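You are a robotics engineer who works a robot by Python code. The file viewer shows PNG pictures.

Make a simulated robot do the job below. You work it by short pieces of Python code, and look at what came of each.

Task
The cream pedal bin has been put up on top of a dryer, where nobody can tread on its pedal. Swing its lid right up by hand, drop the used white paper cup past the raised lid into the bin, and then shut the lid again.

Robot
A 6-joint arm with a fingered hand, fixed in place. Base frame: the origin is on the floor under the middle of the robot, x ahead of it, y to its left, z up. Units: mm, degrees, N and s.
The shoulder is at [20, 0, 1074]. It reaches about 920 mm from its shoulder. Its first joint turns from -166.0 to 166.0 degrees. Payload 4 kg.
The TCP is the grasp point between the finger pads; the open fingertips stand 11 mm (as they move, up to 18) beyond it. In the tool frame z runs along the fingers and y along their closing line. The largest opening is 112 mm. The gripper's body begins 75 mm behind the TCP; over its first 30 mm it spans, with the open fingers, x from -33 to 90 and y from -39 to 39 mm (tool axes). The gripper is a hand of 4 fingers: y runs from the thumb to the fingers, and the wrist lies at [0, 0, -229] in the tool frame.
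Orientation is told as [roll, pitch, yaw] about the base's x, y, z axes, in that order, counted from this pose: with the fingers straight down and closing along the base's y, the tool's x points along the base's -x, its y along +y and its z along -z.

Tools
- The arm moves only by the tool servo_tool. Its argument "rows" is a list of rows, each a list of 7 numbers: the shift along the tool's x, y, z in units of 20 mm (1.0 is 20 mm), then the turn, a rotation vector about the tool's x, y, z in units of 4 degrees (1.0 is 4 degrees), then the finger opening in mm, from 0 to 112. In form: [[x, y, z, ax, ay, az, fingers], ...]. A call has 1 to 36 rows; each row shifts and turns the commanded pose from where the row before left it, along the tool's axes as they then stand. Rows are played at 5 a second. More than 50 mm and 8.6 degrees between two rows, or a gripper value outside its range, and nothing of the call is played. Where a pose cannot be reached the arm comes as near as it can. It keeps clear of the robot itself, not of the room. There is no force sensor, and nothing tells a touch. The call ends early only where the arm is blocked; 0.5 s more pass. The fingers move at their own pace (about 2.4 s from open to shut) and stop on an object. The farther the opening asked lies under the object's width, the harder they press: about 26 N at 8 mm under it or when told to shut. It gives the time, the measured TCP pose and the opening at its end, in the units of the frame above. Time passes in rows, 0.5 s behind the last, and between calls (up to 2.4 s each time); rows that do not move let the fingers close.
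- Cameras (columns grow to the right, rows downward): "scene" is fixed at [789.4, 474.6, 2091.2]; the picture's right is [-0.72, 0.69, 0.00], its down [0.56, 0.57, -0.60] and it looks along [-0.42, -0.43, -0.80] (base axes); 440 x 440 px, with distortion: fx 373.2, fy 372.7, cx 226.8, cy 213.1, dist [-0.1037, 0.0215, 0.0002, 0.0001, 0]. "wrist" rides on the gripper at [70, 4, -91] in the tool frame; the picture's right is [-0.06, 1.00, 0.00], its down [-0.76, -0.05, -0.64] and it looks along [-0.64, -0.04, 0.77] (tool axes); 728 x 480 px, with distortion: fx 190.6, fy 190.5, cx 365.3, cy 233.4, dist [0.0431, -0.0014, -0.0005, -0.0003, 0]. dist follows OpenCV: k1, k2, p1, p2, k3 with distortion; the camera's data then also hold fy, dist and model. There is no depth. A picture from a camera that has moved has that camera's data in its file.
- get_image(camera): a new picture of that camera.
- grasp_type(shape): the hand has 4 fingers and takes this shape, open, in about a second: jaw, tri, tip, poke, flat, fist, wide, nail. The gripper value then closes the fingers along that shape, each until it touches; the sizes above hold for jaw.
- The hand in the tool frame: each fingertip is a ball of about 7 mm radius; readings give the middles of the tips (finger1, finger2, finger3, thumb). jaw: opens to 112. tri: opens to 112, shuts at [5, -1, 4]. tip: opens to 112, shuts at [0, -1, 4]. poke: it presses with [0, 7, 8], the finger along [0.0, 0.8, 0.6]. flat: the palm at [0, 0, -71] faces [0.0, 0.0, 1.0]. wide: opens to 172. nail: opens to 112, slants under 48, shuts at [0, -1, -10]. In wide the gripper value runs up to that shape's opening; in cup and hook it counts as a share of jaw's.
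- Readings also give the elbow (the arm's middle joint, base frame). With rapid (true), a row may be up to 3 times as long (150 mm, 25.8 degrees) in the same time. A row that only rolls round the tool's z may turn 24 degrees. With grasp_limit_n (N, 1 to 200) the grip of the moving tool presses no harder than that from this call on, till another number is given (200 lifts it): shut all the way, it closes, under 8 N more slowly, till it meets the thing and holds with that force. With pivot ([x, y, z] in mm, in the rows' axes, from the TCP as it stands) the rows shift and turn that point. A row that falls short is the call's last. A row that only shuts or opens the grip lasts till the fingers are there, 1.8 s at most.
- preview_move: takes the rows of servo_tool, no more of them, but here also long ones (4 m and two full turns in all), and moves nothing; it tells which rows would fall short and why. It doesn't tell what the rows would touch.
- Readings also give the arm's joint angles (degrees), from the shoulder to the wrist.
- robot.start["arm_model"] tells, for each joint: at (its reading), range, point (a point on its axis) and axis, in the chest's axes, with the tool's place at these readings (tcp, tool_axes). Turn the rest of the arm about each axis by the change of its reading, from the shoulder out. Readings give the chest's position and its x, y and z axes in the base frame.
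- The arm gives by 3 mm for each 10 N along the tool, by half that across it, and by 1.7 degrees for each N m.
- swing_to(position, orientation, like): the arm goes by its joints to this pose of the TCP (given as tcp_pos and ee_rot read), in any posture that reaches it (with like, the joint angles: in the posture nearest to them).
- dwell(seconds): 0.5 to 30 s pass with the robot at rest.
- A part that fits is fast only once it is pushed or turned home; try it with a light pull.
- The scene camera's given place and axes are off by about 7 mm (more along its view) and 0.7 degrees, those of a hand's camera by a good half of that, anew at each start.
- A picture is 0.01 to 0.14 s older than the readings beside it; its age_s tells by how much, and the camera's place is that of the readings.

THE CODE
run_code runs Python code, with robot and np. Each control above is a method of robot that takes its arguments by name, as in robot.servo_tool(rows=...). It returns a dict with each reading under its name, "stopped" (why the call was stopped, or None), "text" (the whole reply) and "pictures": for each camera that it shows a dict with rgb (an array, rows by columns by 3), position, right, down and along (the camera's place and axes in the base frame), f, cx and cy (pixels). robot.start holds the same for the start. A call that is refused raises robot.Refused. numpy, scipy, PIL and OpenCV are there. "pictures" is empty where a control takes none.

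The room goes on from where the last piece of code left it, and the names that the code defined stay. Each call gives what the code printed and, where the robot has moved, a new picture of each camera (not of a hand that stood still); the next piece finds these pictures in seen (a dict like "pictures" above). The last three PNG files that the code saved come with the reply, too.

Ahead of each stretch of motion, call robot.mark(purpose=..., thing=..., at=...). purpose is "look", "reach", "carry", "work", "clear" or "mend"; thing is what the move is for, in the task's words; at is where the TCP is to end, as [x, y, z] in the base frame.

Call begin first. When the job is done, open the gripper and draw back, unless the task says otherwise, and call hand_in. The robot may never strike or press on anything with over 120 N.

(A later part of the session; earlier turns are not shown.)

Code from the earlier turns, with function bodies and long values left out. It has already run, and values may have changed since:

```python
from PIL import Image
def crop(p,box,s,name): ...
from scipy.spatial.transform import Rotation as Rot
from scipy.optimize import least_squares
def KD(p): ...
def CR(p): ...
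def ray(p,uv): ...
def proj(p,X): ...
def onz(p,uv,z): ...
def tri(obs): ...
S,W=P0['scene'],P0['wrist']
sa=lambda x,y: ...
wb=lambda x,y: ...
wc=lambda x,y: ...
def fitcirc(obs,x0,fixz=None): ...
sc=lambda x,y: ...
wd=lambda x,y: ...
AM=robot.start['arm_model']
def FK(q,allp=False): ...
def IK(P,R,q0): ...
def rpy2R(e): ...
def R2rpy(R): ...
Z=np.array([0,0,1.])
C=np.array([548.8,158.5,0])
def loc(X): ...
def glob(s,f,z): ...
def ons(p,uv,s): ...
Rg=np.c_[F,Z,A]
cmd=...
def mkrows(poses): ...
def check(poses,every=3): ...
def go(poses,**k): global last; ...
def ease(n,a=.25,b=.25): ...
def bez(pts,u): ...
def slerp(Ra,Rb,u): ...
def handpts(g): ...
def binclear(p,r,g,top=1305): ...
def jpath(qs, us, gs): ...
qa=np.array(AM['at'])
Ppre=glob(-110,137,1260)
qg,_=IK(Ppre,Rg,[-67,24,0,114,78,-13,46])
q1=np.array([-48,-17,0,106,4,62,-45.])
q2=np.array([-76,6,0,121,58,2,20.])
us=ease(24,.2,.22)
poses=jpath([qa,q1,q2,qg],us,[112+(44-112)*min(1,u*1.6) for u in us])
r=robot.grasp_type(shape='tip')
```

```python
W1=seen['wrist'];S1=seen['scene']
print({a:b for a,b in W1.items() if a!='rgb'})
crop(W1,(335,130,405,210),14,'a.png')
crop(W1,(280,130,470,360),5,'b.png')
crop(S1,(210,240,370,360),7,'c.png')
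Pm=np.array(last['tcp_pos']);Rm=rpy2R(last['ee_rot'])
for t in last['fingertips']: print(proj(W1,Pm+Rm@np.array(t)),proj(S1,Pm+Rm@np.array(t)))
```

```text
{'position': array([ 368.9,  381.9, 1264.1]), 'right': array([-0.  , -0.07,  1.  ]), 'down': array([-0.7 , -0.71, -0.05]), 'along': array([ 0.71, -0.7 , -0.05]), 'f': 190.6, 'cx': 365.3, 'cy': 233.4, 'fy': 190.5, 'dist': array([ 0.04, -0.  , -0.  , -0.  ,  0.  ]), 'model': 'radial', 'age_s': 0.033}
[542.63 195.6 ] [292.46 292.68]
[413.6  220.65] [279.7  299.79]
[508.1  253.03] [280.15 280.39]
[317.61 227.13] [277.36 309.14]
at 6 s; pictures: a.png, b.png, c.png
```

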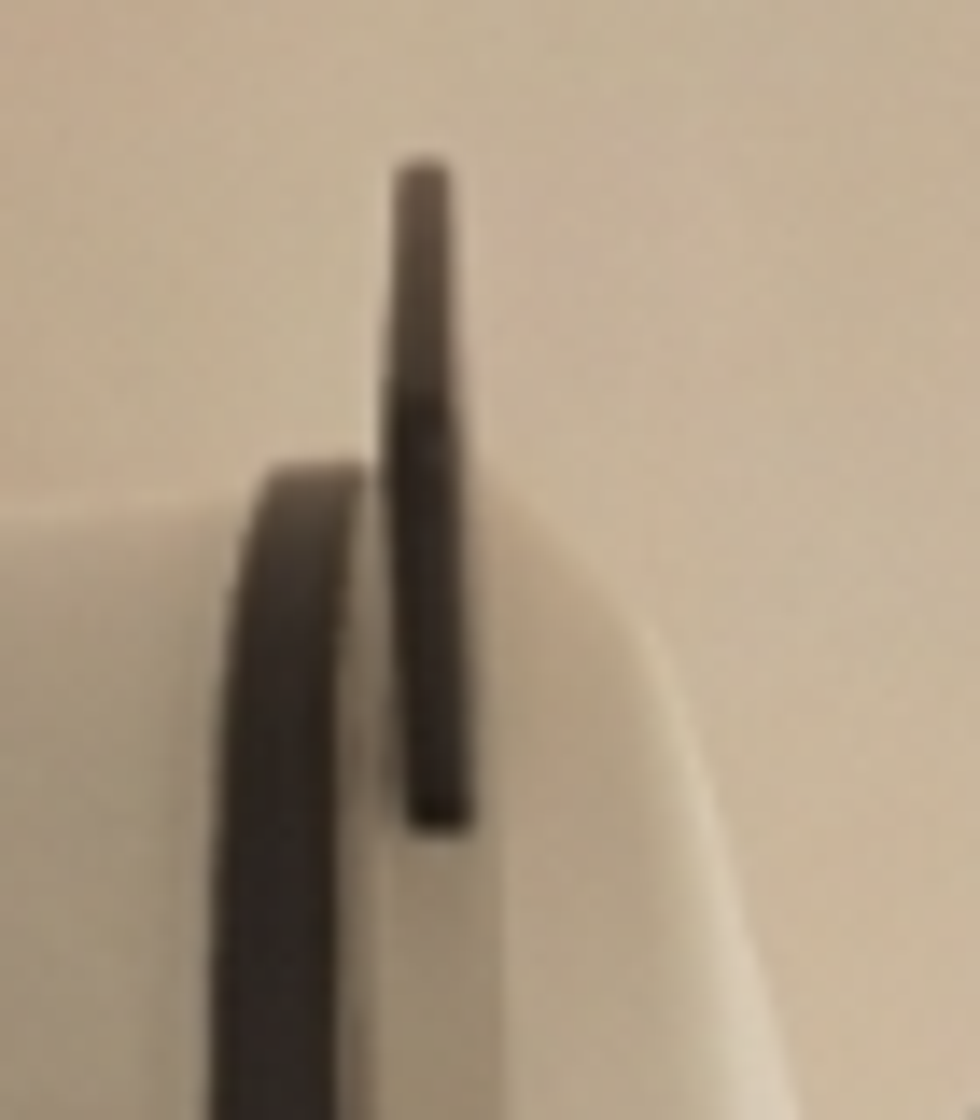

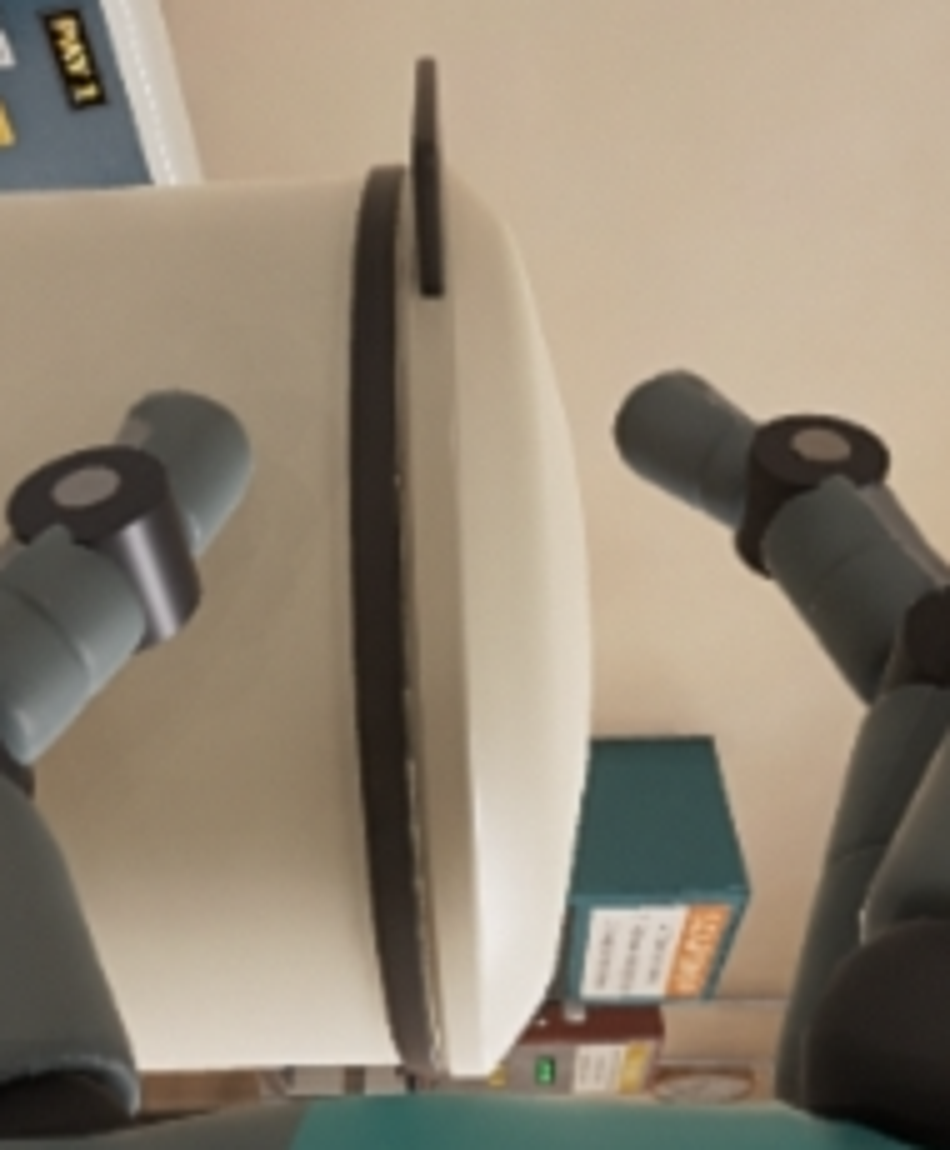

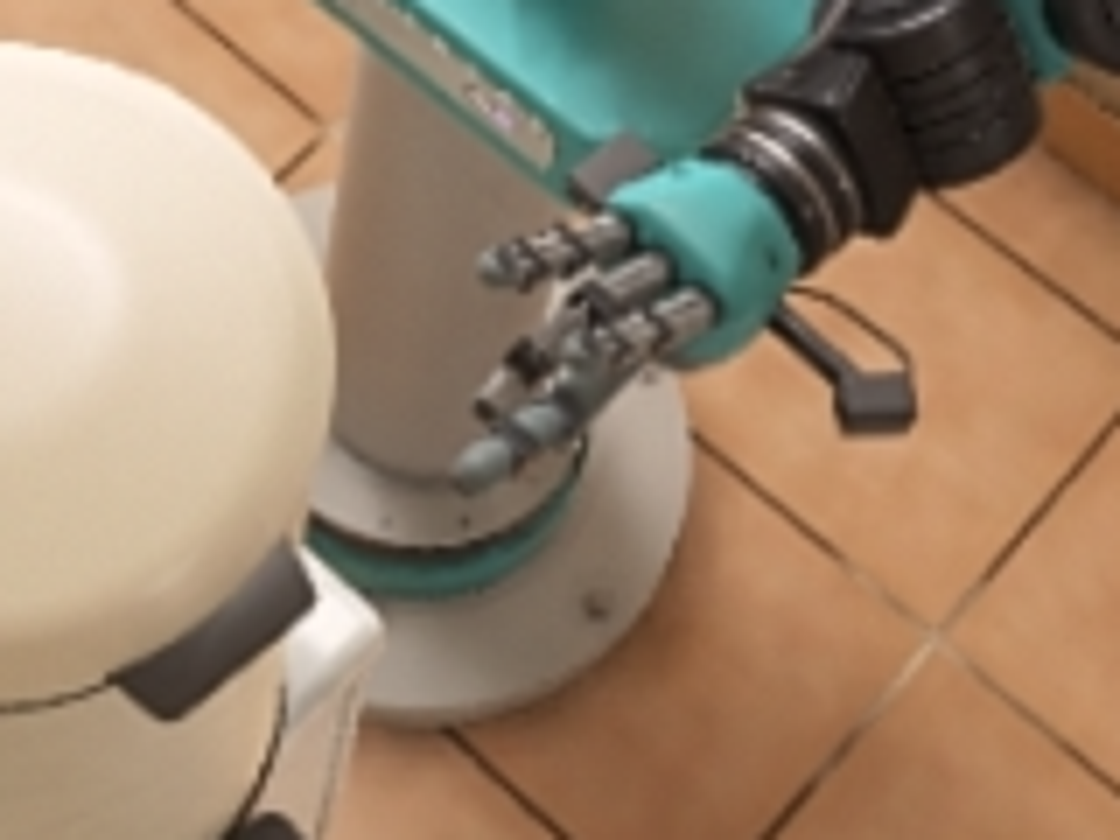

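```python
from PIL import ImageDraw
def overlay(p,box,s,name,pts=(),circ=(),lines=(),gain=1.0):
    a=np.clip(p['rgb'].astype(float)*gain,0,255).astype(np.uint8)
    im=Image.fromarray(a).crop(box); im=im.resize((int(im.width*s),int(im.height*s)),Image.BICUBIC);d=ImageDraw.Draw(im)
    T=lambda uv:((uv[0]-box[0]+.5)*s-.5,(uv[1]-box[1]+.5)*s-.5)
    for X in pts:
        x,y=T(proj(p,X));d.ellipse([x-3,y-3,x+3,y+3],fill='red')
    for X,r in circ:
        v=X-p['position'];v/=np.linalg.norm(v);a_=np.cross(v,[.3,.5,.8]);a_/=np.linalg.norm(a_);b_=np.cross(v,a_)
        t=np.linspace(0,2*np.pi,40)[:,None];d.line([T(u) for u in proj(p,X+r*(np.cos(t)*a_+np.sin(t)*b_))],fill='red')
    for L in lines: d.line([T(u) for u in proj(p,np.array(L))],fill='lime')
    im.save(name)
tips1=[Pm+Rm@np.array(t) for t in last['fingertips']]
overlay(W1,(280,185,460,265),8,'a.png',circ=[(t,7) for t in tips1],gain=1.5)
overlay(S1,(265,265,315,320),18,'b.png',circ=[(t,7) for t in tips1])
P_s=np.array(robot.start['tcp_pos']);R_s=rpy2R(robot.start['ee_rot'])
tips0=[P_s+R_s@np.array(t) for t in robot.start['fingertips']]
overlay(W,(225,150,545,280),4.5,'c.png',circ=[(t,7) for t in tips0])
```

```text
at 6 s; pictures: a.png, b.png, c.png
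```

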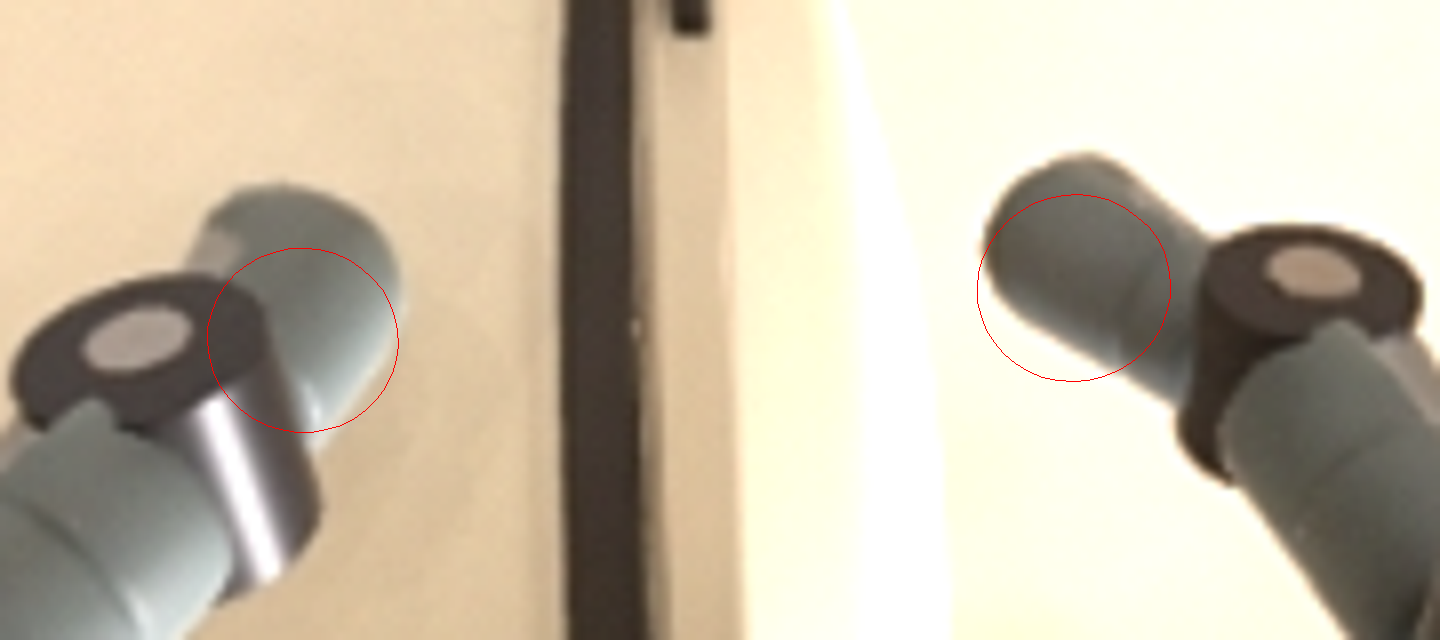

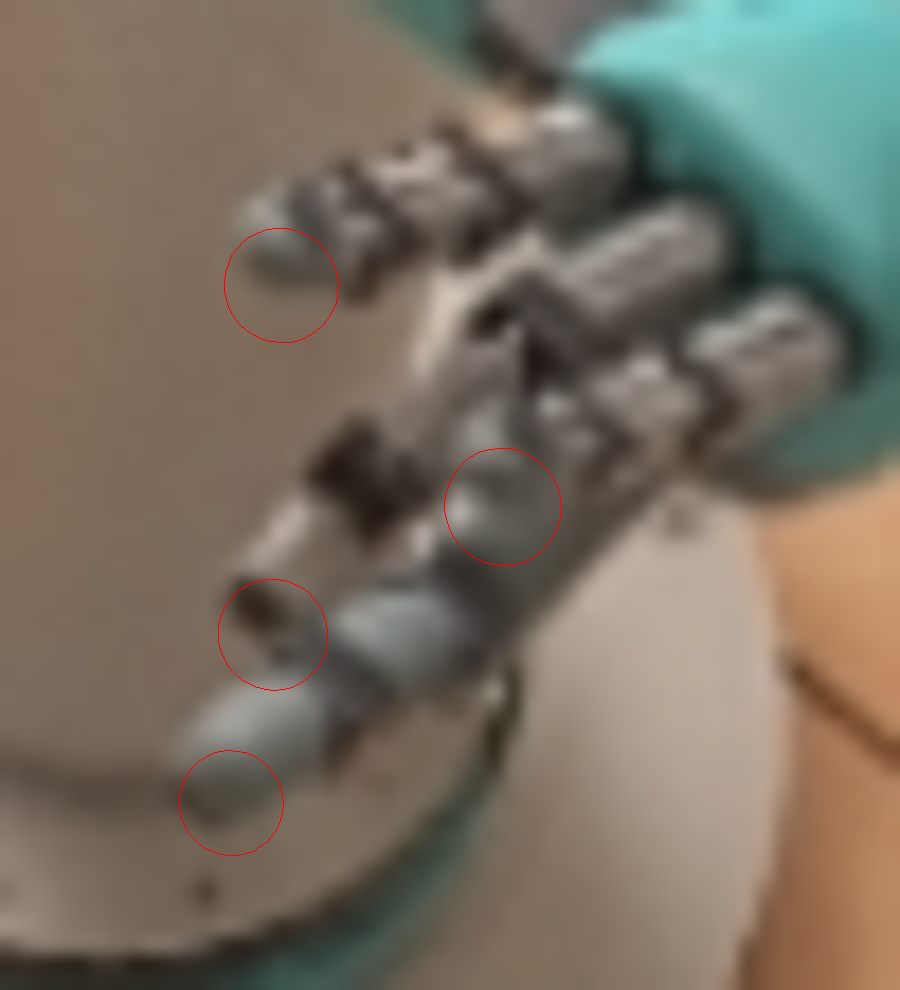

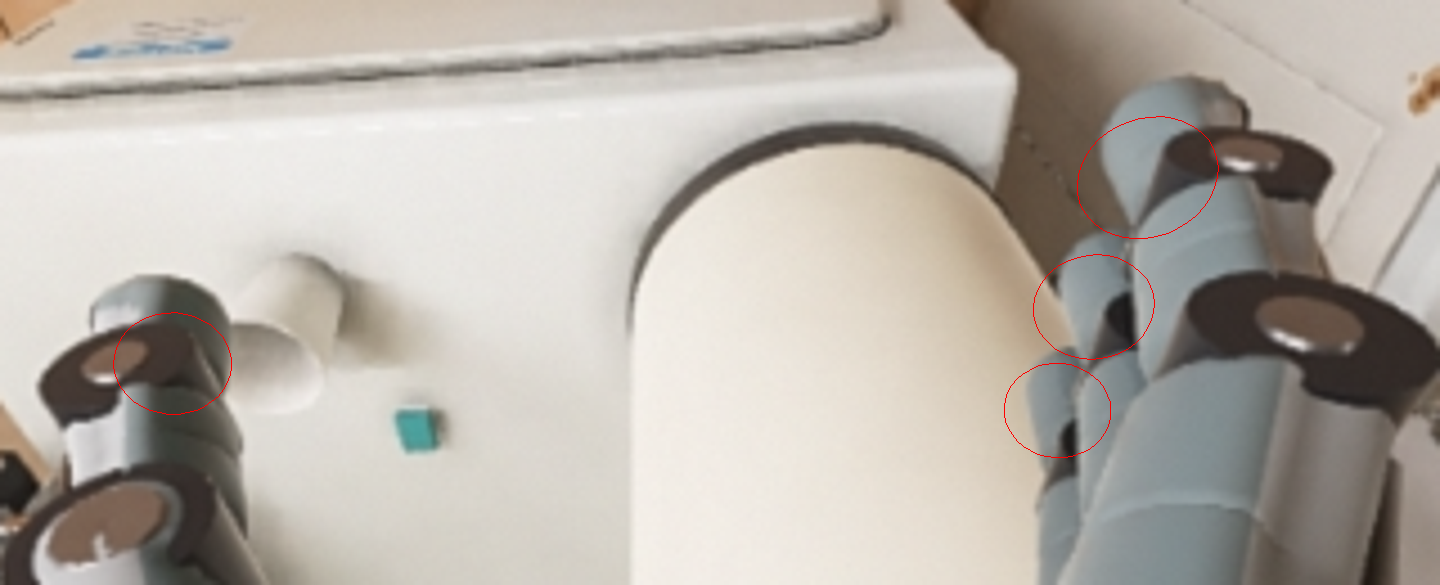

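```python
def corr(p,e):
    M=CR(p);q=dict(p);q['position']=np.array(p['position'],float)+M.T@e[:3]
    M2=Rot.from_rotvec(np.radians(e[3:])).as_matrix().T@M
    q['right'],q['down'],q['along']=M2;return q
def px(box,s): return lambda x,y:np.array([box[0]+(x+.5)/s-.5,box[1]+(y+.5)/s-.5])
w1a=px((335,130),14);w1b=px((280,130),5);w1t=px((280,185),8);s1t=px((265,265),18);w0t=px((225,150),4.5);st=px((215,305),20)
tt=np.linspace(0,2*np.pi,361)
def circle(x,y,z,r): return np.c_[x+r*np.cos(tt),y+r*np.sin(tt),np.full_like(tt,z)]
def dpoly(pc,uv):
    a=pc[:-1];ab=pc[1:]-a;t=np.clip(((uv-a)*ab).sum(1)/((ab*ab).sum(1)+1e-12),0,1);v=uv-(a+t[:,None]*ab);n=np.linalg.norm(v,axis=1);i=n.argmin()
    return np.sign(ab[i,0]*v[i,1]-ab[i,1]*v[i,0])*n[i]
def sil(p,uv,cx,cy,r):
    d=ray(p,uv);o=p['position'];n=np.array([-d[1],d[0]]);n/=np.linalg.norm(n);dist=np.hypot(cx-o[0],cy-o[1])
    return (abs(n@(np.array([cx,cy])-o[:2]))-r)/dist*p['f']
names='cx cy yaw Rl zl Rb Rf zf tf tw tw2 tz ex ey ez ux uy uz ur'.split()
x0=np.r_[np.zeros(12),549,158,5,124,1254,121,124,920,140,33,38,1262,644,-130,919,521,-178,992,35]
def resid(x,verbose=False):
    es,ew=x[:6],x[6:12];v=dict(zip(names,x[12:]));s,w0,w1=corr(S,es),corr(W,ew),corr(W1,ew);r={}
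    r['prior']=np.r_[es/[4,4,7,.4,.4,.4],ew/[2.5,2.5,3.5,.25,.25,.25]]
    r['tipsW']=np.r_[proj(w1,tips1[1])-w1t(1078,243),proj(w1,tips1[3])-w1t(298,290),(proj(w0,tips0[3])-w0t(160,330))/2,(proj(w0,tips0[0])-w0t(1172,135))/2]/1.0
    r['tipsS']=np.r_[proj(s,tips1[2])-s1t(285,238),proj(s,tips1[3])-s1t(232,765),(proj(s,tips1[0])-s1t(505,455))/2]/.5
    y=np.radians(v['yaw']);f=np.array([np.sin(y),np.cos(y),0]);a=np.array([np.cos(y),-np.sin(y),0]);c=np.array([v['cx'],v['cy'],0])
    G=lambda s_,f_,z_:c+s_*a+f_*f+z_*Z
    tn,tfar=G(-v['tw'],v['tf'],v['tz']),G(v['tw'],v['tf'],v['tz']);fr=np.sqrt(v['Rl']**2-v['tw2']**2)
    r['tab']=np.r_[proj(s,tn)-st(812,412),proj(s,tfar)-st(378,770),proj(w0,tn)-wc(1268,478),(proj(w1,tn)-w1a(422,395))/2,proj(w1,tfar)-w1a(422,155),proj(w1,G(-v['tw2'],fr,v['tz']))-w1a(440,835),proj(s,G(-v['tw2'],fr,v['tz']))-st(715,240),proj(s,G(v['tw2'],fr,v['tz']))-st(205,630)]/.8
    L=circle(v['cx'],v['cy'],v['zl'],v['Rl']);Ff=circle(v['cx'],v['cy'],v['zf'],v['Rf']);U=circle(v['ux'],v['uy'],v['uz'],v['ur'])
    def cr(p,Cc,uvs):
        pc=proj(p,Cc);return [dpoly(pc,u) for u in uvs]
    r['lid']=np.r_[cr(s,L,[sa(400,720),sa(470,766),sa(540,785),sa(600,787),sa(680,768)]),cr(w0,L,[wc(172,412),wc(250,340),wc(350,291),wc(480,247),wc(600,229),wc(675,225)]),cr(w1,L,[w1b(402,200),w1b(402,450),w1b(408,700),w1b(425,950)])]/.8
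    r['foot']=np.r_[cr(s,Ff,[sa(378,822),sa(420,895),sa(500,965),sa(600,997),sa(680,985),sa(835,840),sa(845,780)]),cr(w0,Ff,[wb(555,350),wb(570,300),wb(620,255),wb(690,232),wb(750,240),wb(795,272)])]/1.0
    r['sil']=np.array([sil(w1,w1b(20,194),v['cx'],v['cy'],v['Rb']),sil(w1,w1a(100,512),v['cx'],v['cy'],v['Rb']),sil(w1,w1b(200,1069),v['cx'],v['cy'],v['Rb']),sil(w0,wc(152,100),v['cx'],v['cy'],v['Rb']),sil(w0,wb(820,315),v['cx'],v['cy'],v['Rb']),sil(w1,w1a(385,460),v['cx'],v['cy'],v['Rl']),sil(w1,w1b(465,1077),v['cx'],v['cy'],v['Rl']),sil(w0,wc(1195,440),v['cx'],v['cy'],v['Rl'])])/.7
    E=np.array([v['ex'],v['ey'],v['ez']])
    r['er']=np.r_[proj(s,E)-sa(148,508),proj(w0,E)-wd(672,608)]/.5
    r['cup']=np.r_[cr(s,U,[sc(155,340),sc(200,255),sc(310,205),sc(400,240),sc(438,320),sc(390,410),sc(290,458),sc(195,425)]),cr(w0,U,[wd(270,365),wd(340,365),wd(420,395),wd(470,470),wd(440,545),wd(360,570),wd(280,550)])]/.6
    if verbose:
        for k in r: print(k,np.round(r[k],1))
        print({k:round(float(a),1) for k,a in v.items()},es,ew)
    return np.concatenate(list(r.values()))
o=least_squares(resid,x0,loss='soft_l1');resid(o.x,True)
sd=np.sqrt(np.diag(np.linalg.inv(o.jac.T@o.jac)));print(dict(zip(names,sd[12:].round(1))))
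ES,EW=o.x[:6],o.x[6:12];V=dict(zip(names,o.x[12:]))
```

```text
prior [-0.1  0.2 -0.8 -0.3  0.   1.4  0.1  1.4  0.9  0.2 -0.3 -0.8]
tipsW [ 0.6 -0.3 -0.7  0.2  0.1  0.7 -1.1  1. ]
tipsS [ 0.1  1.   1.  -0.3  0.2  0.5]
tab [ 0.2  0.5  0.2  0.2 -0.6 -0.2 -0.2  1.   0.4 -0.6  0.2 -0.1 -1.2 -0.7
 -0.2 -0.5]
lid [-2.1 -0.1  0.7  1.   0.5 -0.3  0.  -0.1  0.7 -0.  -0.7  0.  -0.3  0.3
  0. ]
foot [ 1.2 -0.5 -0.8  0.  -0.2  0.2 -0.2 -0.1  0.3 -0.2  0.3  0.2 -0. ]
sil [-0.  -0.9 -0.7  1.5  1.  -0.1 -0.1 -2. ]
er [-0.2 -0.2  0.2 -0.1]
cup [-0.1 -0.3  0.4 -0.2 -0.1 -0.4  0.5 -0.2 -0.5  0.1  1.1 -0.  -0.7  0.4
  0.5]
{'cx': 555.4, 'cy': 157.9, 'yaw': 5.4, 'Rl': 122.8, 'zl': 1251.7, 'Rb': 120.6, 'Rf': 124.5, 'zf': 914.8, 'tf': 143.4, 'tw': 32.4, 'tw2': 37.2, 'tz': 1258.1, 'ex': 648.5, 'ey': -131.8, 'ez': 919.1, 'ux': 524.7, 'uy': -177.7, 'uz': 993.5, 'ur': 35.0} [-0.25  0.62 -5.94 -0.13  0.01  0.54] [ 0.24  3.5   3.3   0.06 -0.07 -0.2 ]
{'cx': np.float64(1.2), 'cy': np.float64(1.0), 'yaw': np.float64(0.5), 'Rl': np.float64(0.8), 'zl': np.float64(0.6), 'Rb': np.float64(1.0), 'Rf': np.float64(1.5), 'zf': np.float64(5.9), 'tf': np.float64(1.1), 'tw': np.float64(1.2), 'tw2': np.float64(1.3), 'tz': np.float64(0.8), 'ex': np.float64(3.0), 'ey': np.float64(2.9), 'ez': np.float64(4.9), 'ux': np.float64(2.4), 'uy': np.float64(3.1), 'uz': np.float64(4.1), 'ur': np.float64(0.7)}
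at 6 s; pictures: none, as the robot has not moved
```

```python
yaw=np.radians(V['yaw']);F=np.array([np.sin(yaw),np.cos(yaw),0]);A=np.array([np.cos(yaw),-np.sin(yaw),0]);C=np.array([V['cx'],V['cy'],0])
cS=lambda p:corr(p,ES);cW=lambda p:corr(p,EW)
w0,w1,s0=cW(W),cW(W1),cS(S)
for u in [(385,450),(463,450),(407,825),(474,825),(500,900),(340,900),(215,900)]: print('tab',u,loc(ons(w1,w1a(*u),-35)))
print('dome top',loc(ons(w1,w1b(592,660),0)))
wh=px((350,295),18)
for u in [(258,200),(340,200),(345,780),(245,770),(305,700),(235,950),(272,950)]:
    print(u,loc(ons(w0,wh(*u),-33)),loc(ons(w0,wh(*u),33)))
for z in (1250,1255,1260,1265): print(z,[loc(onz(s0,sc(*u),z)) for u in [(515,465),(815,262)]])
print(tri([(s0,sc(815,262)),(w0,wh(245,770))]), loc(tri([(s0,sc(815,262)),(w0,wh(245,770))])[0]))
crop(W1,(340,310,400,360),18,'a.png')
```

```text
tab (385, 450) [ -35.    142.35 1256.05]
tab (463, 450) [ -35.    142.05 1260.97]
tab (407, 825) [ -35.    116.78 1255.67]
tab (474, 825) [ -35.    116.5  1260.32]
tab (500, 900) [ -35.    110.66 1261.86]
tab (340, 900) [ -35.    111.33 1250.53]
tab (215, 900) [ -35.    111.84 1241.68]
dome top [  -0.    -29.21 1299.84]
(258, 200) [ -33.   -125.05 1216.77] [  33.   -123.52 1179.66]
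(340, 200) [ -33.   -117.62 1216.61] [  33.   -114.4  1179.47]
(345, 780) [ -33.   -117.73 1265.36] [  33.   -114.54 1239.27]
(245, 770) [ -33.   -125.68 1264.75] [  33.   -124.29 1238.52]
(305, 700) [ -33.   -120.9  1259.44] [  33.   -118.42 1232.01]
(235, 950) [ -33.   -126.29 1277.49] [  33.   -125.04 1254.15]
(272, 950) [ -33.   -123.46 1277.45] [  33.   -121.57 1254.1 ]
1250 [array([  32.71, -129.03, 1250.  ]), array([ -36.1 , -129.79, 1250.  ])]
1255 [array([  33.73, -126.25, 1255.  ]), array([ -34.67, -127.01, 1255.  ])]
1260 [array([  34.76, -123.48, 1260.  ]), array([ -33.24, -124.23, 1260.  ])]
1265 [array([  35.78, -120.7 , 1265.  ]), array([ -31.81, -121.45, 1265.  ])]
(array([ 511.7 ,   37.37, 1263.53]), [array([-0.5, -0.5]), array([ 1. , -0.6])]) [ -32.12 -124.16 1263.53]
at 6 s; pictures: a.png
```

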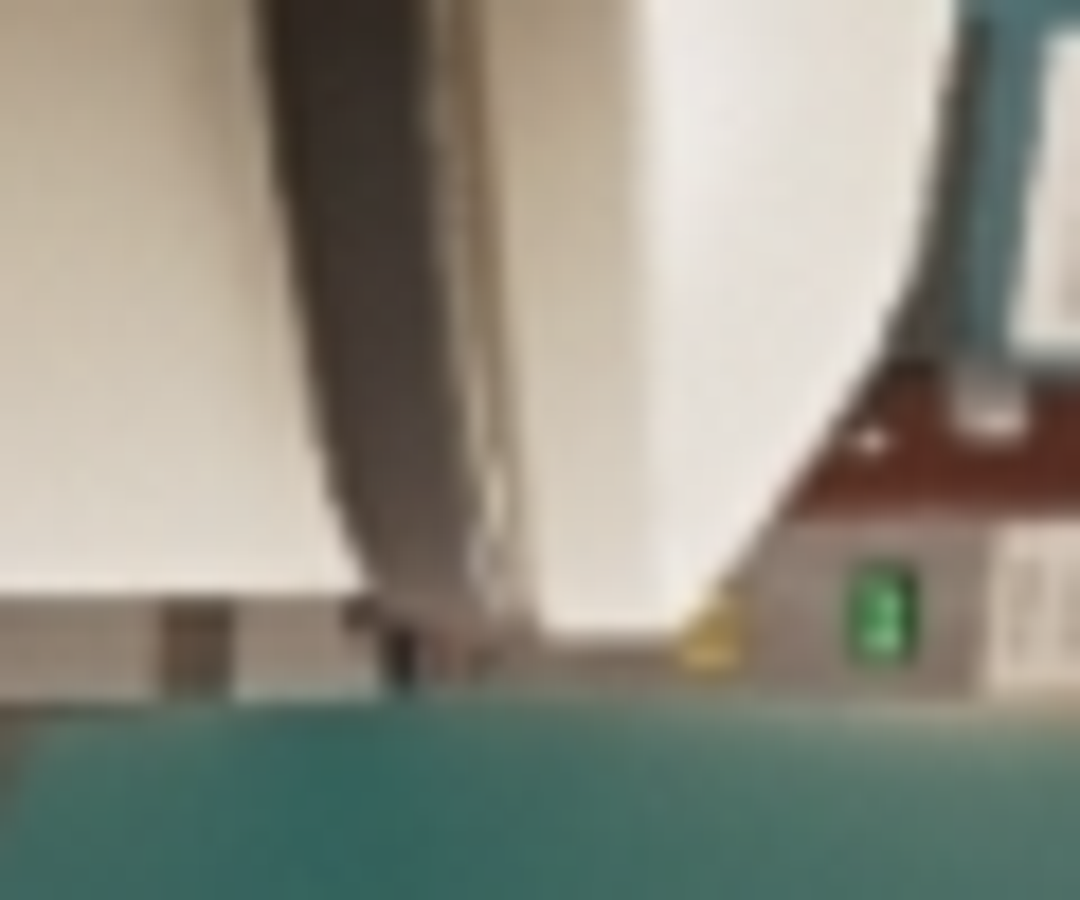

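```python
Rg=np.c_[F,Z,A];Pg=glob(-27,134,1259.3);H=glob(0,-122,1256)
Pa,Ra=cmd['P'].copy(),cmd['R'].copy()
us=ease(7,.25,.45);gs=[40,34,28,24,22,20,18]
poses=[(Pa+(Pg-Pa)*u,slerp(Ra,Rg,u),g) for u,g in zip(us,gs)]+[(Pg,Rg,12),(Pg,Rg,6)]
print(loc(Pa),Pg)
robot.mark(purpose='reach',thing="pedal bin's lid",at=Pg.tolist())
go(poses,grasp_limit_n=10)
```

```text
[-117.63  136.12 1260.  ] [ 541.18  293.89 1259.3 ]
time_s: 9.3
tcp_pos: [541.1, 294.4, 1258.2]
ee_rot: [89.9, 0.0, -95.5]
finger_gap: 6.4
shape: tip
fingertips: [[18.6, 82.4, -8.0], [-0.1, 6.8, 2.9], [-19.4, 83.2, -7.9], [0.0, -9.5, 2.8]]
joint angles: [-56.8, 27.7, 0.0, 104.4, 68.6, -18.0, 38.6]
elbow: [137.3, 178.0, 1400.8]
joints allow a turn about the tool's z of: [130.0, -210.0]
chest position: [0.1, 0.5, 1073.9]
chest axes: [[1.0, 0.0, 0.0], [0.0, 1.0, 0.0], [0.0, 0.0, 1.0]]
err [-0.08  0.51 -1.1 ] [ 0.1  -0.08  0.  ]
at 9 s; pictures: scene, wrist
```

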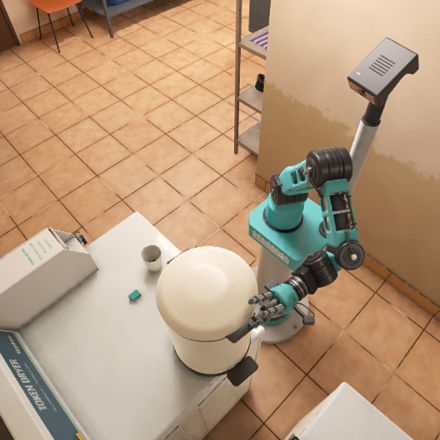

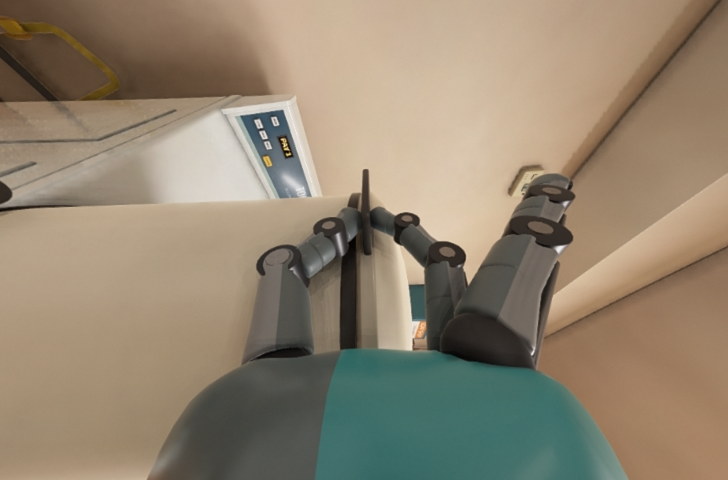

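```python
W2=cW(seen['wrist']);S2=cS(seen['scene'])
def tipsnow():
    Pm=np.array(last['tcp_pos']);Rm=rpy2R(last['ee_rot']);return [Pm+Rm@np.array(t) for t in last['fingertips']]
def lidlines(a):
    Q=Rot.from_rotvec(A*np.radians(a)).as_matrix()
    tab=np.array([glob(-37,117,1258.3),glob(-32.4,143.4,1258.3),glob(32.4,143.4,1258.3),glob(37,117,1258.3)])
    return [(L-H)@Q.T+H for L in (tab,circle(C[0],C[1],1252,122.8))]
overlay(W2,(315,160,425,270),9,'a.png',circ=[(t,7) for t in tipsnow()],lines=lidlines(0)[:1],gain=1.8)
overlay(S2,(215,285,295,350),13,'b.png',circ=[(t,7) for t in tipsnow()],lines=lidlines(0))
```

```text
at 9 s; pictures: a.png, b.png
```

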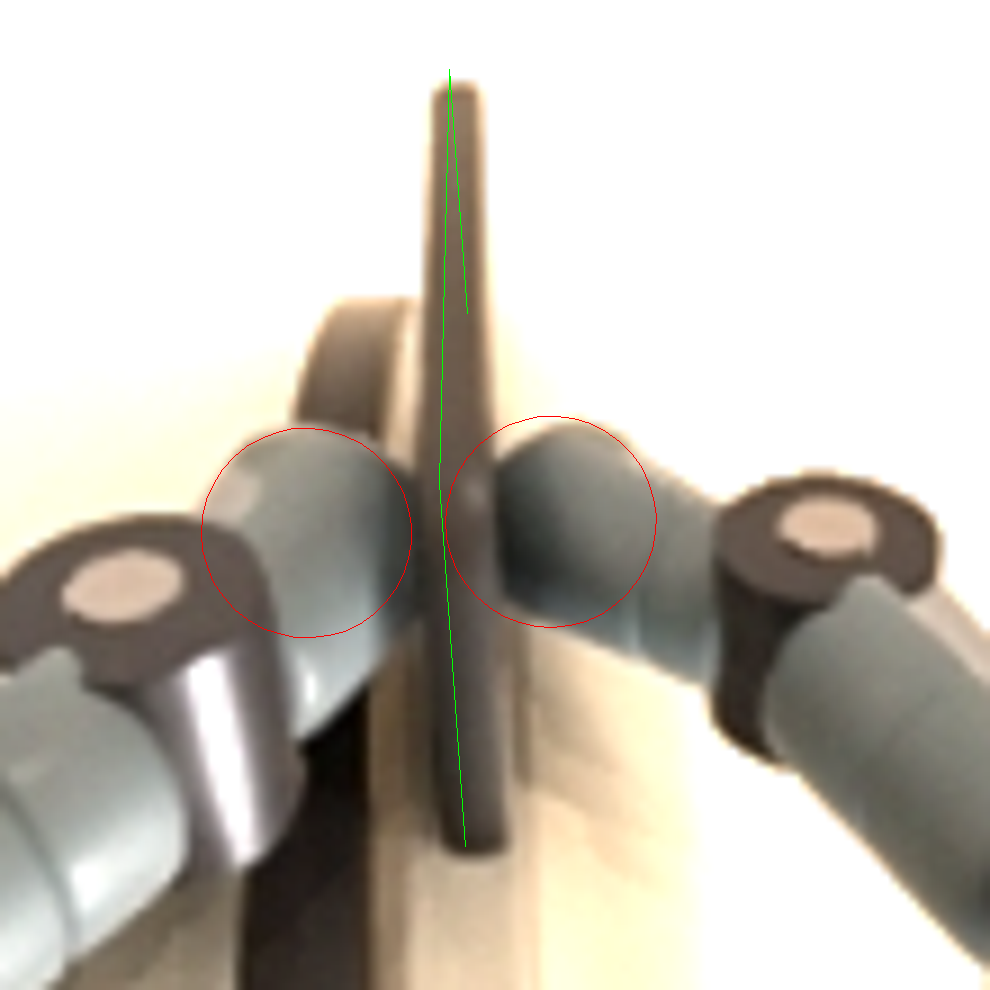

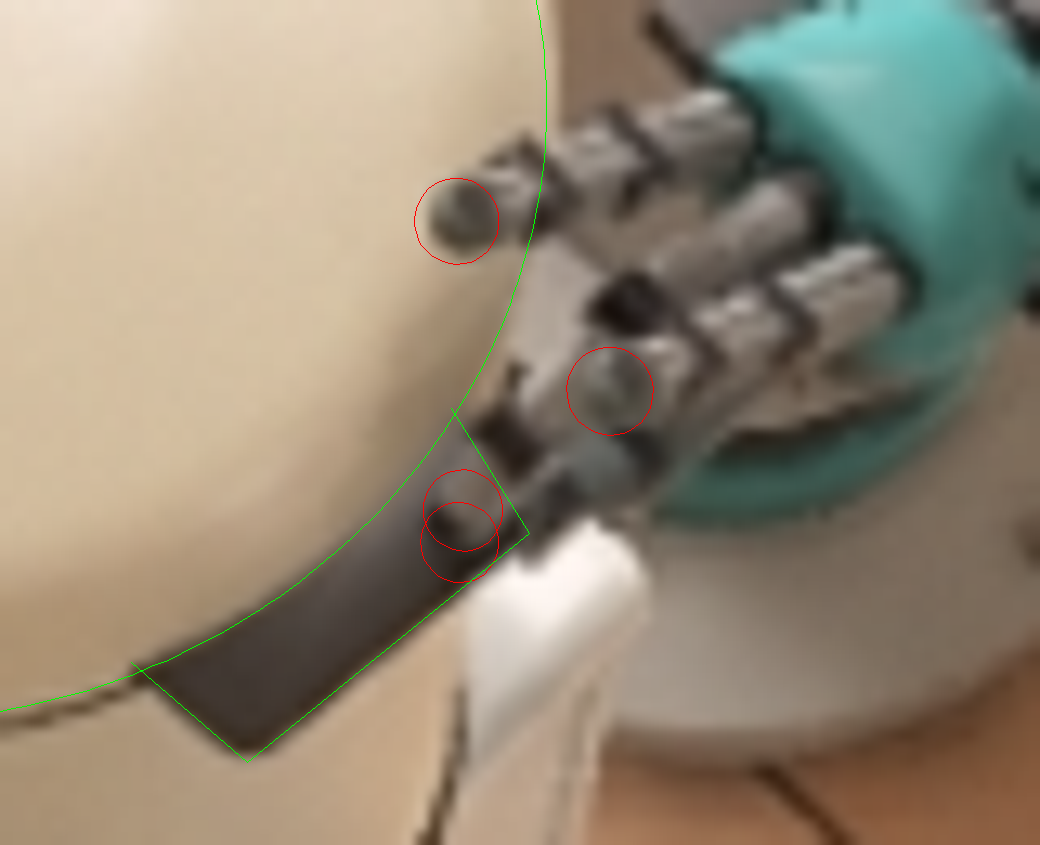

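```python
def lidpose(a,dP=np.zeros(3)):
    Q=Rot.from_rotvec(A*np.radians(a)).as_matrix();return H+Q@(Pg+dP-H),Q@Rg
poses=[(*lidpose(50*u),6) for u in ease(12,.35,.25)]
robot.mark(purpose='work',thing="pedal bin's lid",at=poses[-1][0].tolist())
go(poses)
```

```text
time_s: 12.1
tcp_pos: [533.2, 201.1, 1453.4]
ee_rot: [89.6, 50.0, -95.6]
finger_gap: 5.1
shape: tip
fingertips: [[19.6, 85.8, -9.9], [0.1, 9.8, 5.2], [-19.7, 86.1, -10.4], [0.0, -10.9, 2.8]]
joint angles: [-48.0, 6.9, 0.0, 91.3, 53.6, -4.7, 56.6]
elbow: [76.5, 61.3, 1454.1]
joints allow a turn about the tool's z of: [110.0, -220.0]
chest position: [0.2, 0.6, 1073.9]
chest axes: [[1.0, 0.0, -0.0001], [0.0, 1.0, -0.0001], [0.0001, 0.0001, 1.0]]
err [ 0.89  0.76 -0.83] [ 0.26 -0.12  0.  ]
at 12 s; pictures: scene, wrist
```

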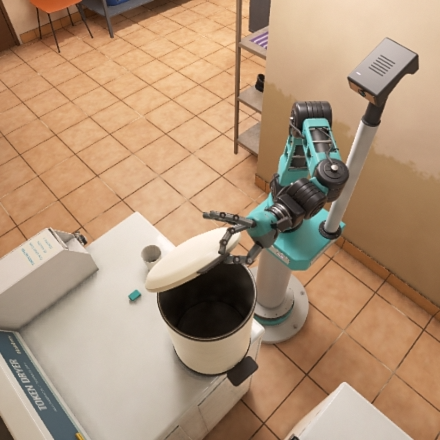

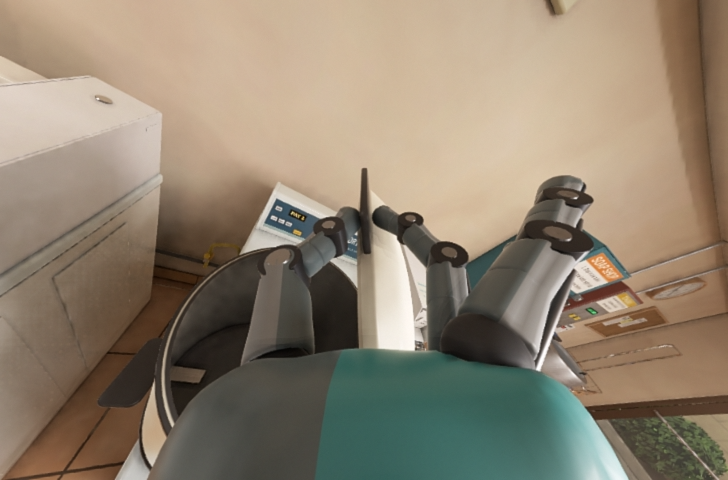

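```python
W3=cW(seen['wrist']);S3=cS(seen['scene'])
overlay(W3,(315,160,425,270),9,'a.png',circ=[(t,7) for t in tipsnow()],lines=lidlines(50)[:1],gain=1.3)
overlay(S3,(120,160,320,400),5,'b.png',circ=[(t,7) for t in tipsnow()],lines=lidlines(50)+[circle(C[0],C[1],V['zf'],V['Rf']),circle(C[0],C[1],1251,122.8)])
```

```text
at 12 s; pictures: a.png, b.png
```

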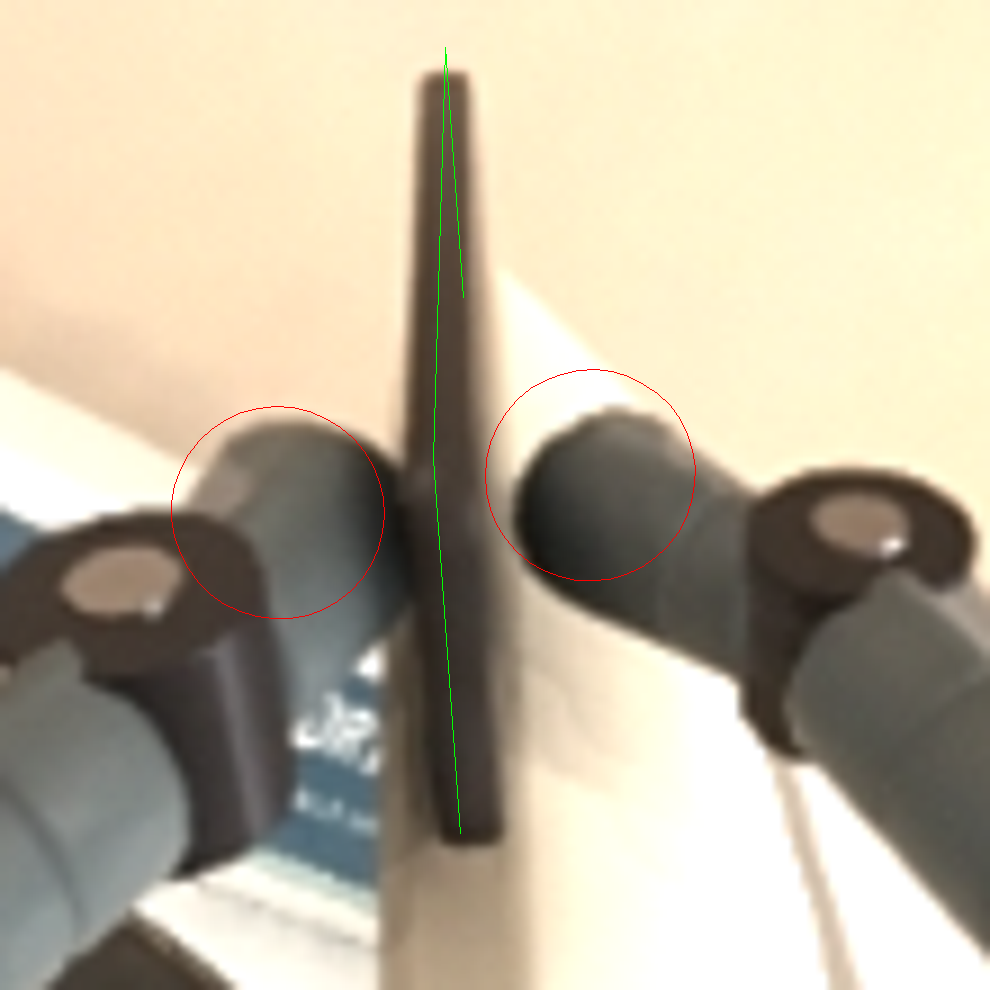

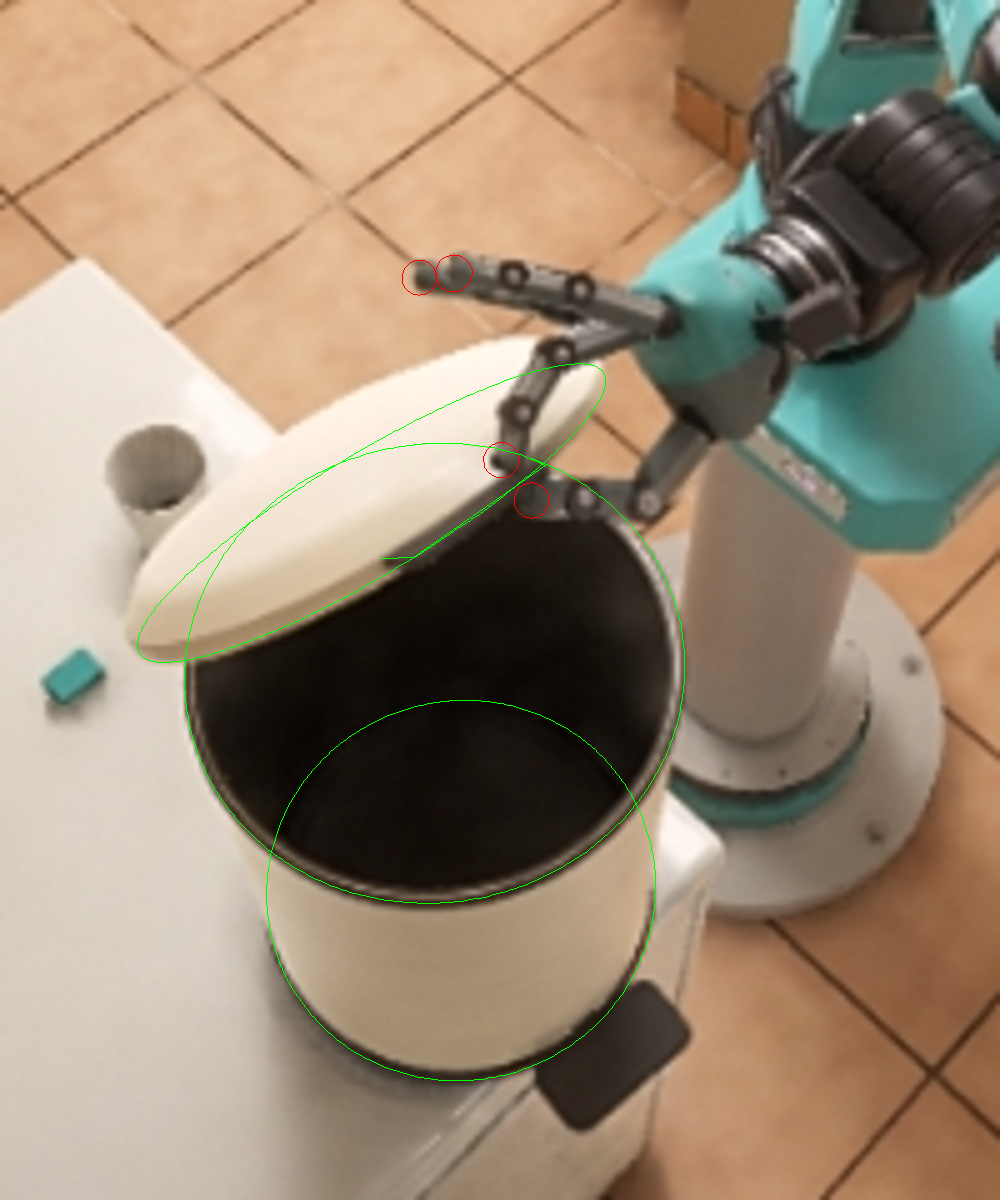

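```python
poses=[(*lidpose(50+37*u),6) for u in ease(9,.25,.4)]
robot.mark(purpose='work',thing="pedal bin's lid",at=poses[-1][0].tolist())
go(poses)
```

```text
time_s: 14.3
tcp_pos: [518.4, 48.8, 1512.3]
ee_rot: [90.6, 87.0, -94.7]
finger_gap: 5.9
shape: tip
fingertips: [[19.6, 85.8, -9.9], [0.1, 9.8, 5.2], [-19.7, 86.1, -10.4], [0.0, -10.9, 2.8]]
joint angles: [-21.7, -7.5, 0.0, 95.5, 27.0, 1.8, 86.0]
elbow: [5.7, -6.3, 1463.8]
joints allow a turn about the tool's z of: [80.0, -250.0]
chest position: [0.1, 0.5, 1073.9]
chest axes: [[1.0, 0.0, 0.0], [0.0, 1.0, 0.0], [0.0, 0.0, 1.0]]
err [ 0.44 -0.29  0.48] [0.12 0.04 0.  ]
at 14 s; pictures: scene, wrist
```

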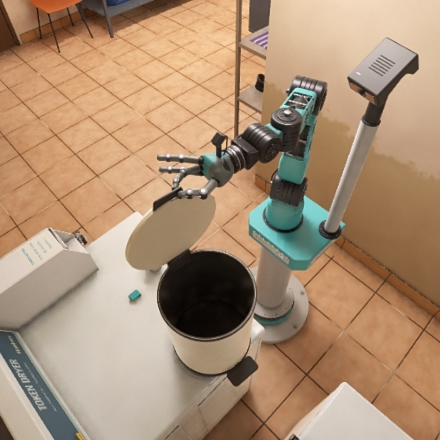

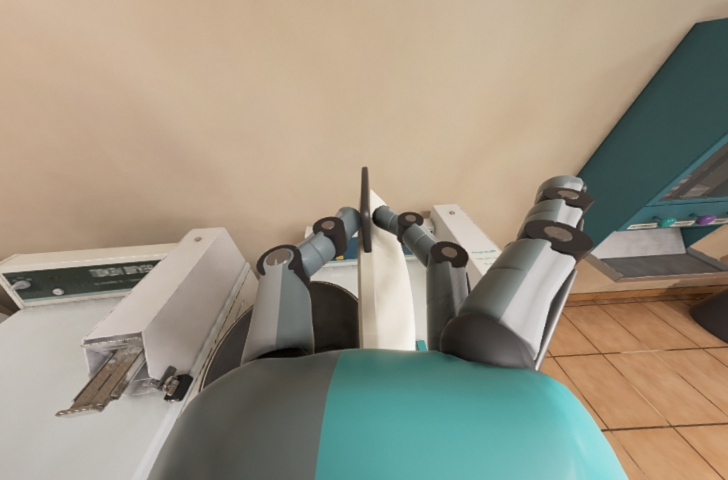

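```python
def show(a):
    w=cW(seen['wrist']);s=cS(seen['scene'])
    overlay(w,(305,160,435,270),8,'a.png',lines=lidlines(a)[:1],gain=1.3)
    overlay(s,(110,150,310,400),4.5,'b.png',lines=lidlines(a)+[circle(C[0],C[1],V['zf'],V['Rf']),circle(C[0],C[1],1251,122.8)])
    return w,s
W4,S4=show(87)
```

```text
at 14 s; pictures: a.png, b.png
```

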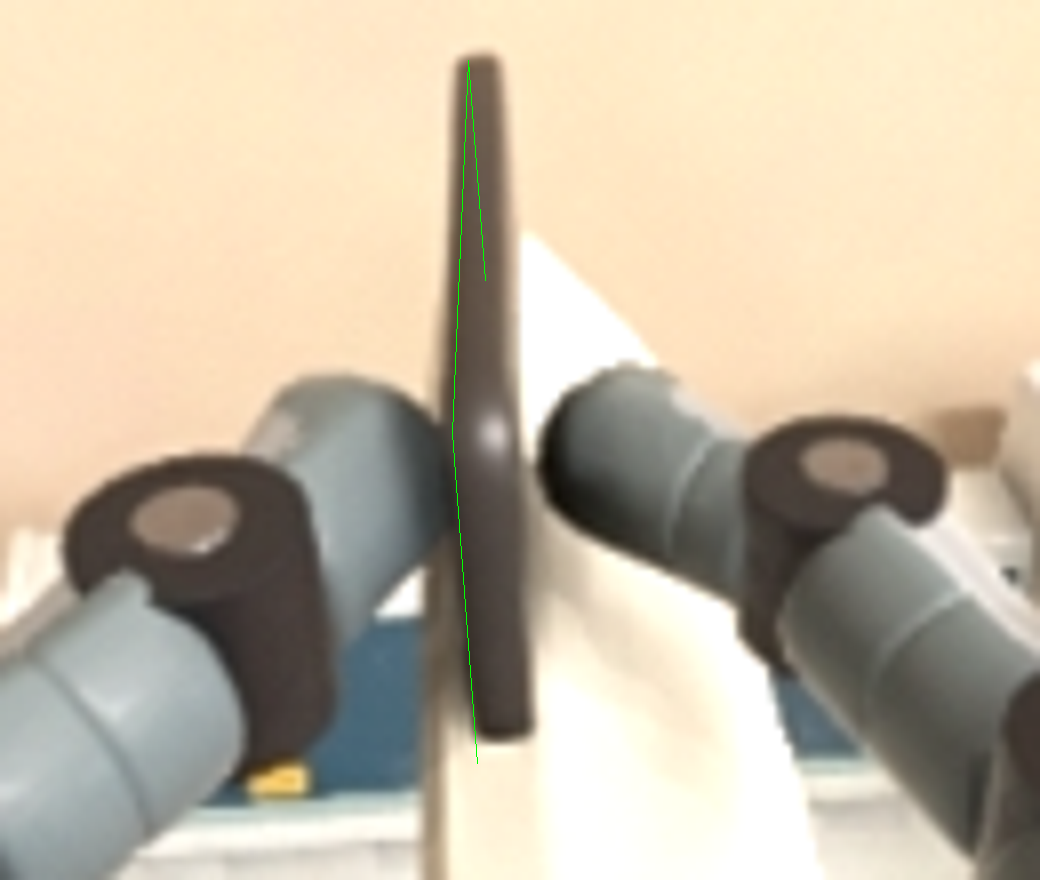

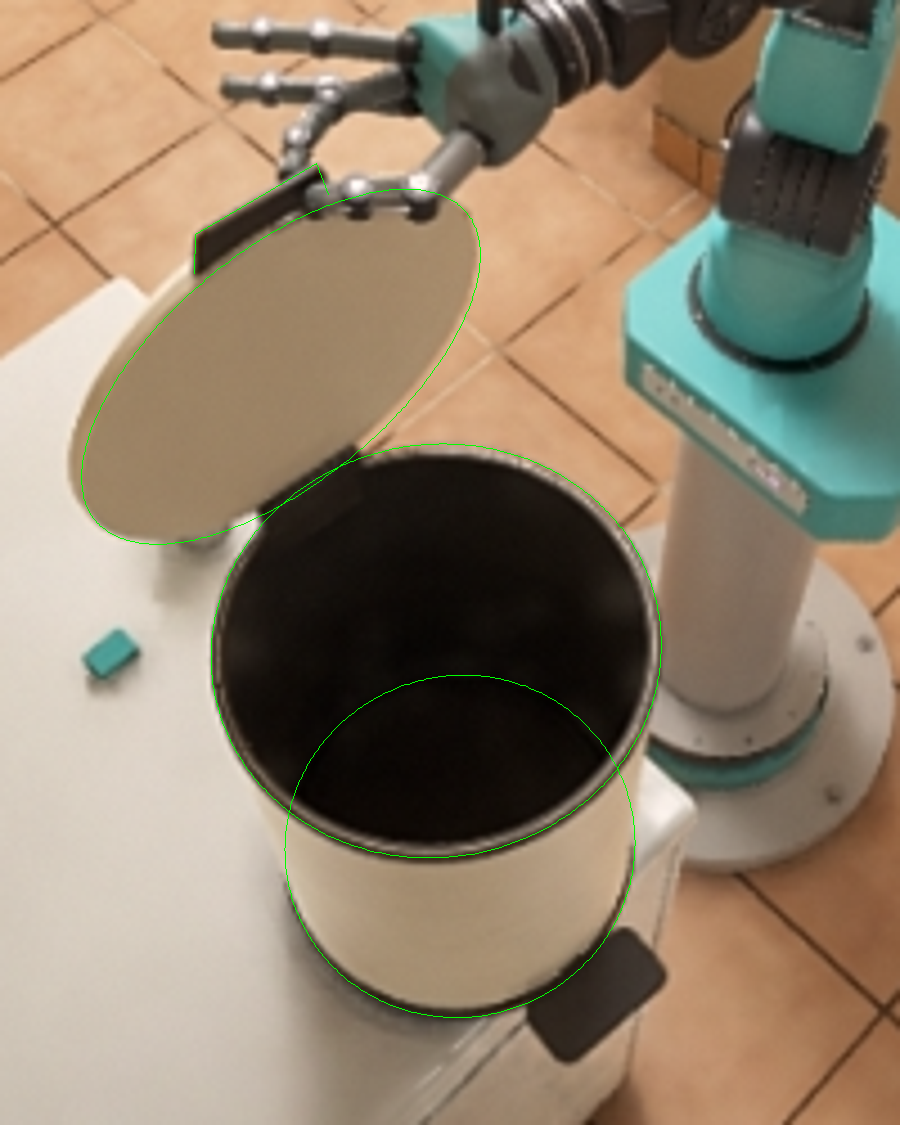

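```python
def thumbpose(a,g): return (*lidpose(a,Z*(g-6)/2),g)
poses=[thumbpose(87+7*u,6+10*u) for u in ease(4,.3,.4)]
robot.mark(purpose='work',thing="pedal bin's lid",at=poses[-1][0].tolist())
go(poses)
```

```text
time_s: 15.6
tcp_pos: [515.1, 13.2, 1510.0]
ee_rot: [-89.0, 86.2, 85.6]
finger_gap: 15.6
shape: tip
fingertips: [[19.6, 85.8, -9.9], [0.5, 15.1, 4.6], [-19.7, 86.1, -10.4], [-0.1, -15.6, 2.4]]
joint angles: [-12.3, -9.6, 0.0, 97.7, 17.6, 1.9, 93.3]
elbow: [-6.5, -7.9, 1464.4]
joints allow a turn about the tool's z of: [70.0, -260.0]
chest position: [0.1, 0.5, 1073.9]
chest axes: [[1.0, 0.0, 0.0], [0.0, 1.0, 0.0], [0.0, 0.0, 1.0]]
err [ 0.56  0.18 -0.8 ] [ 0.02 -0.07 -0.2 ]
at 16 s; pictures: scene, wrist
```

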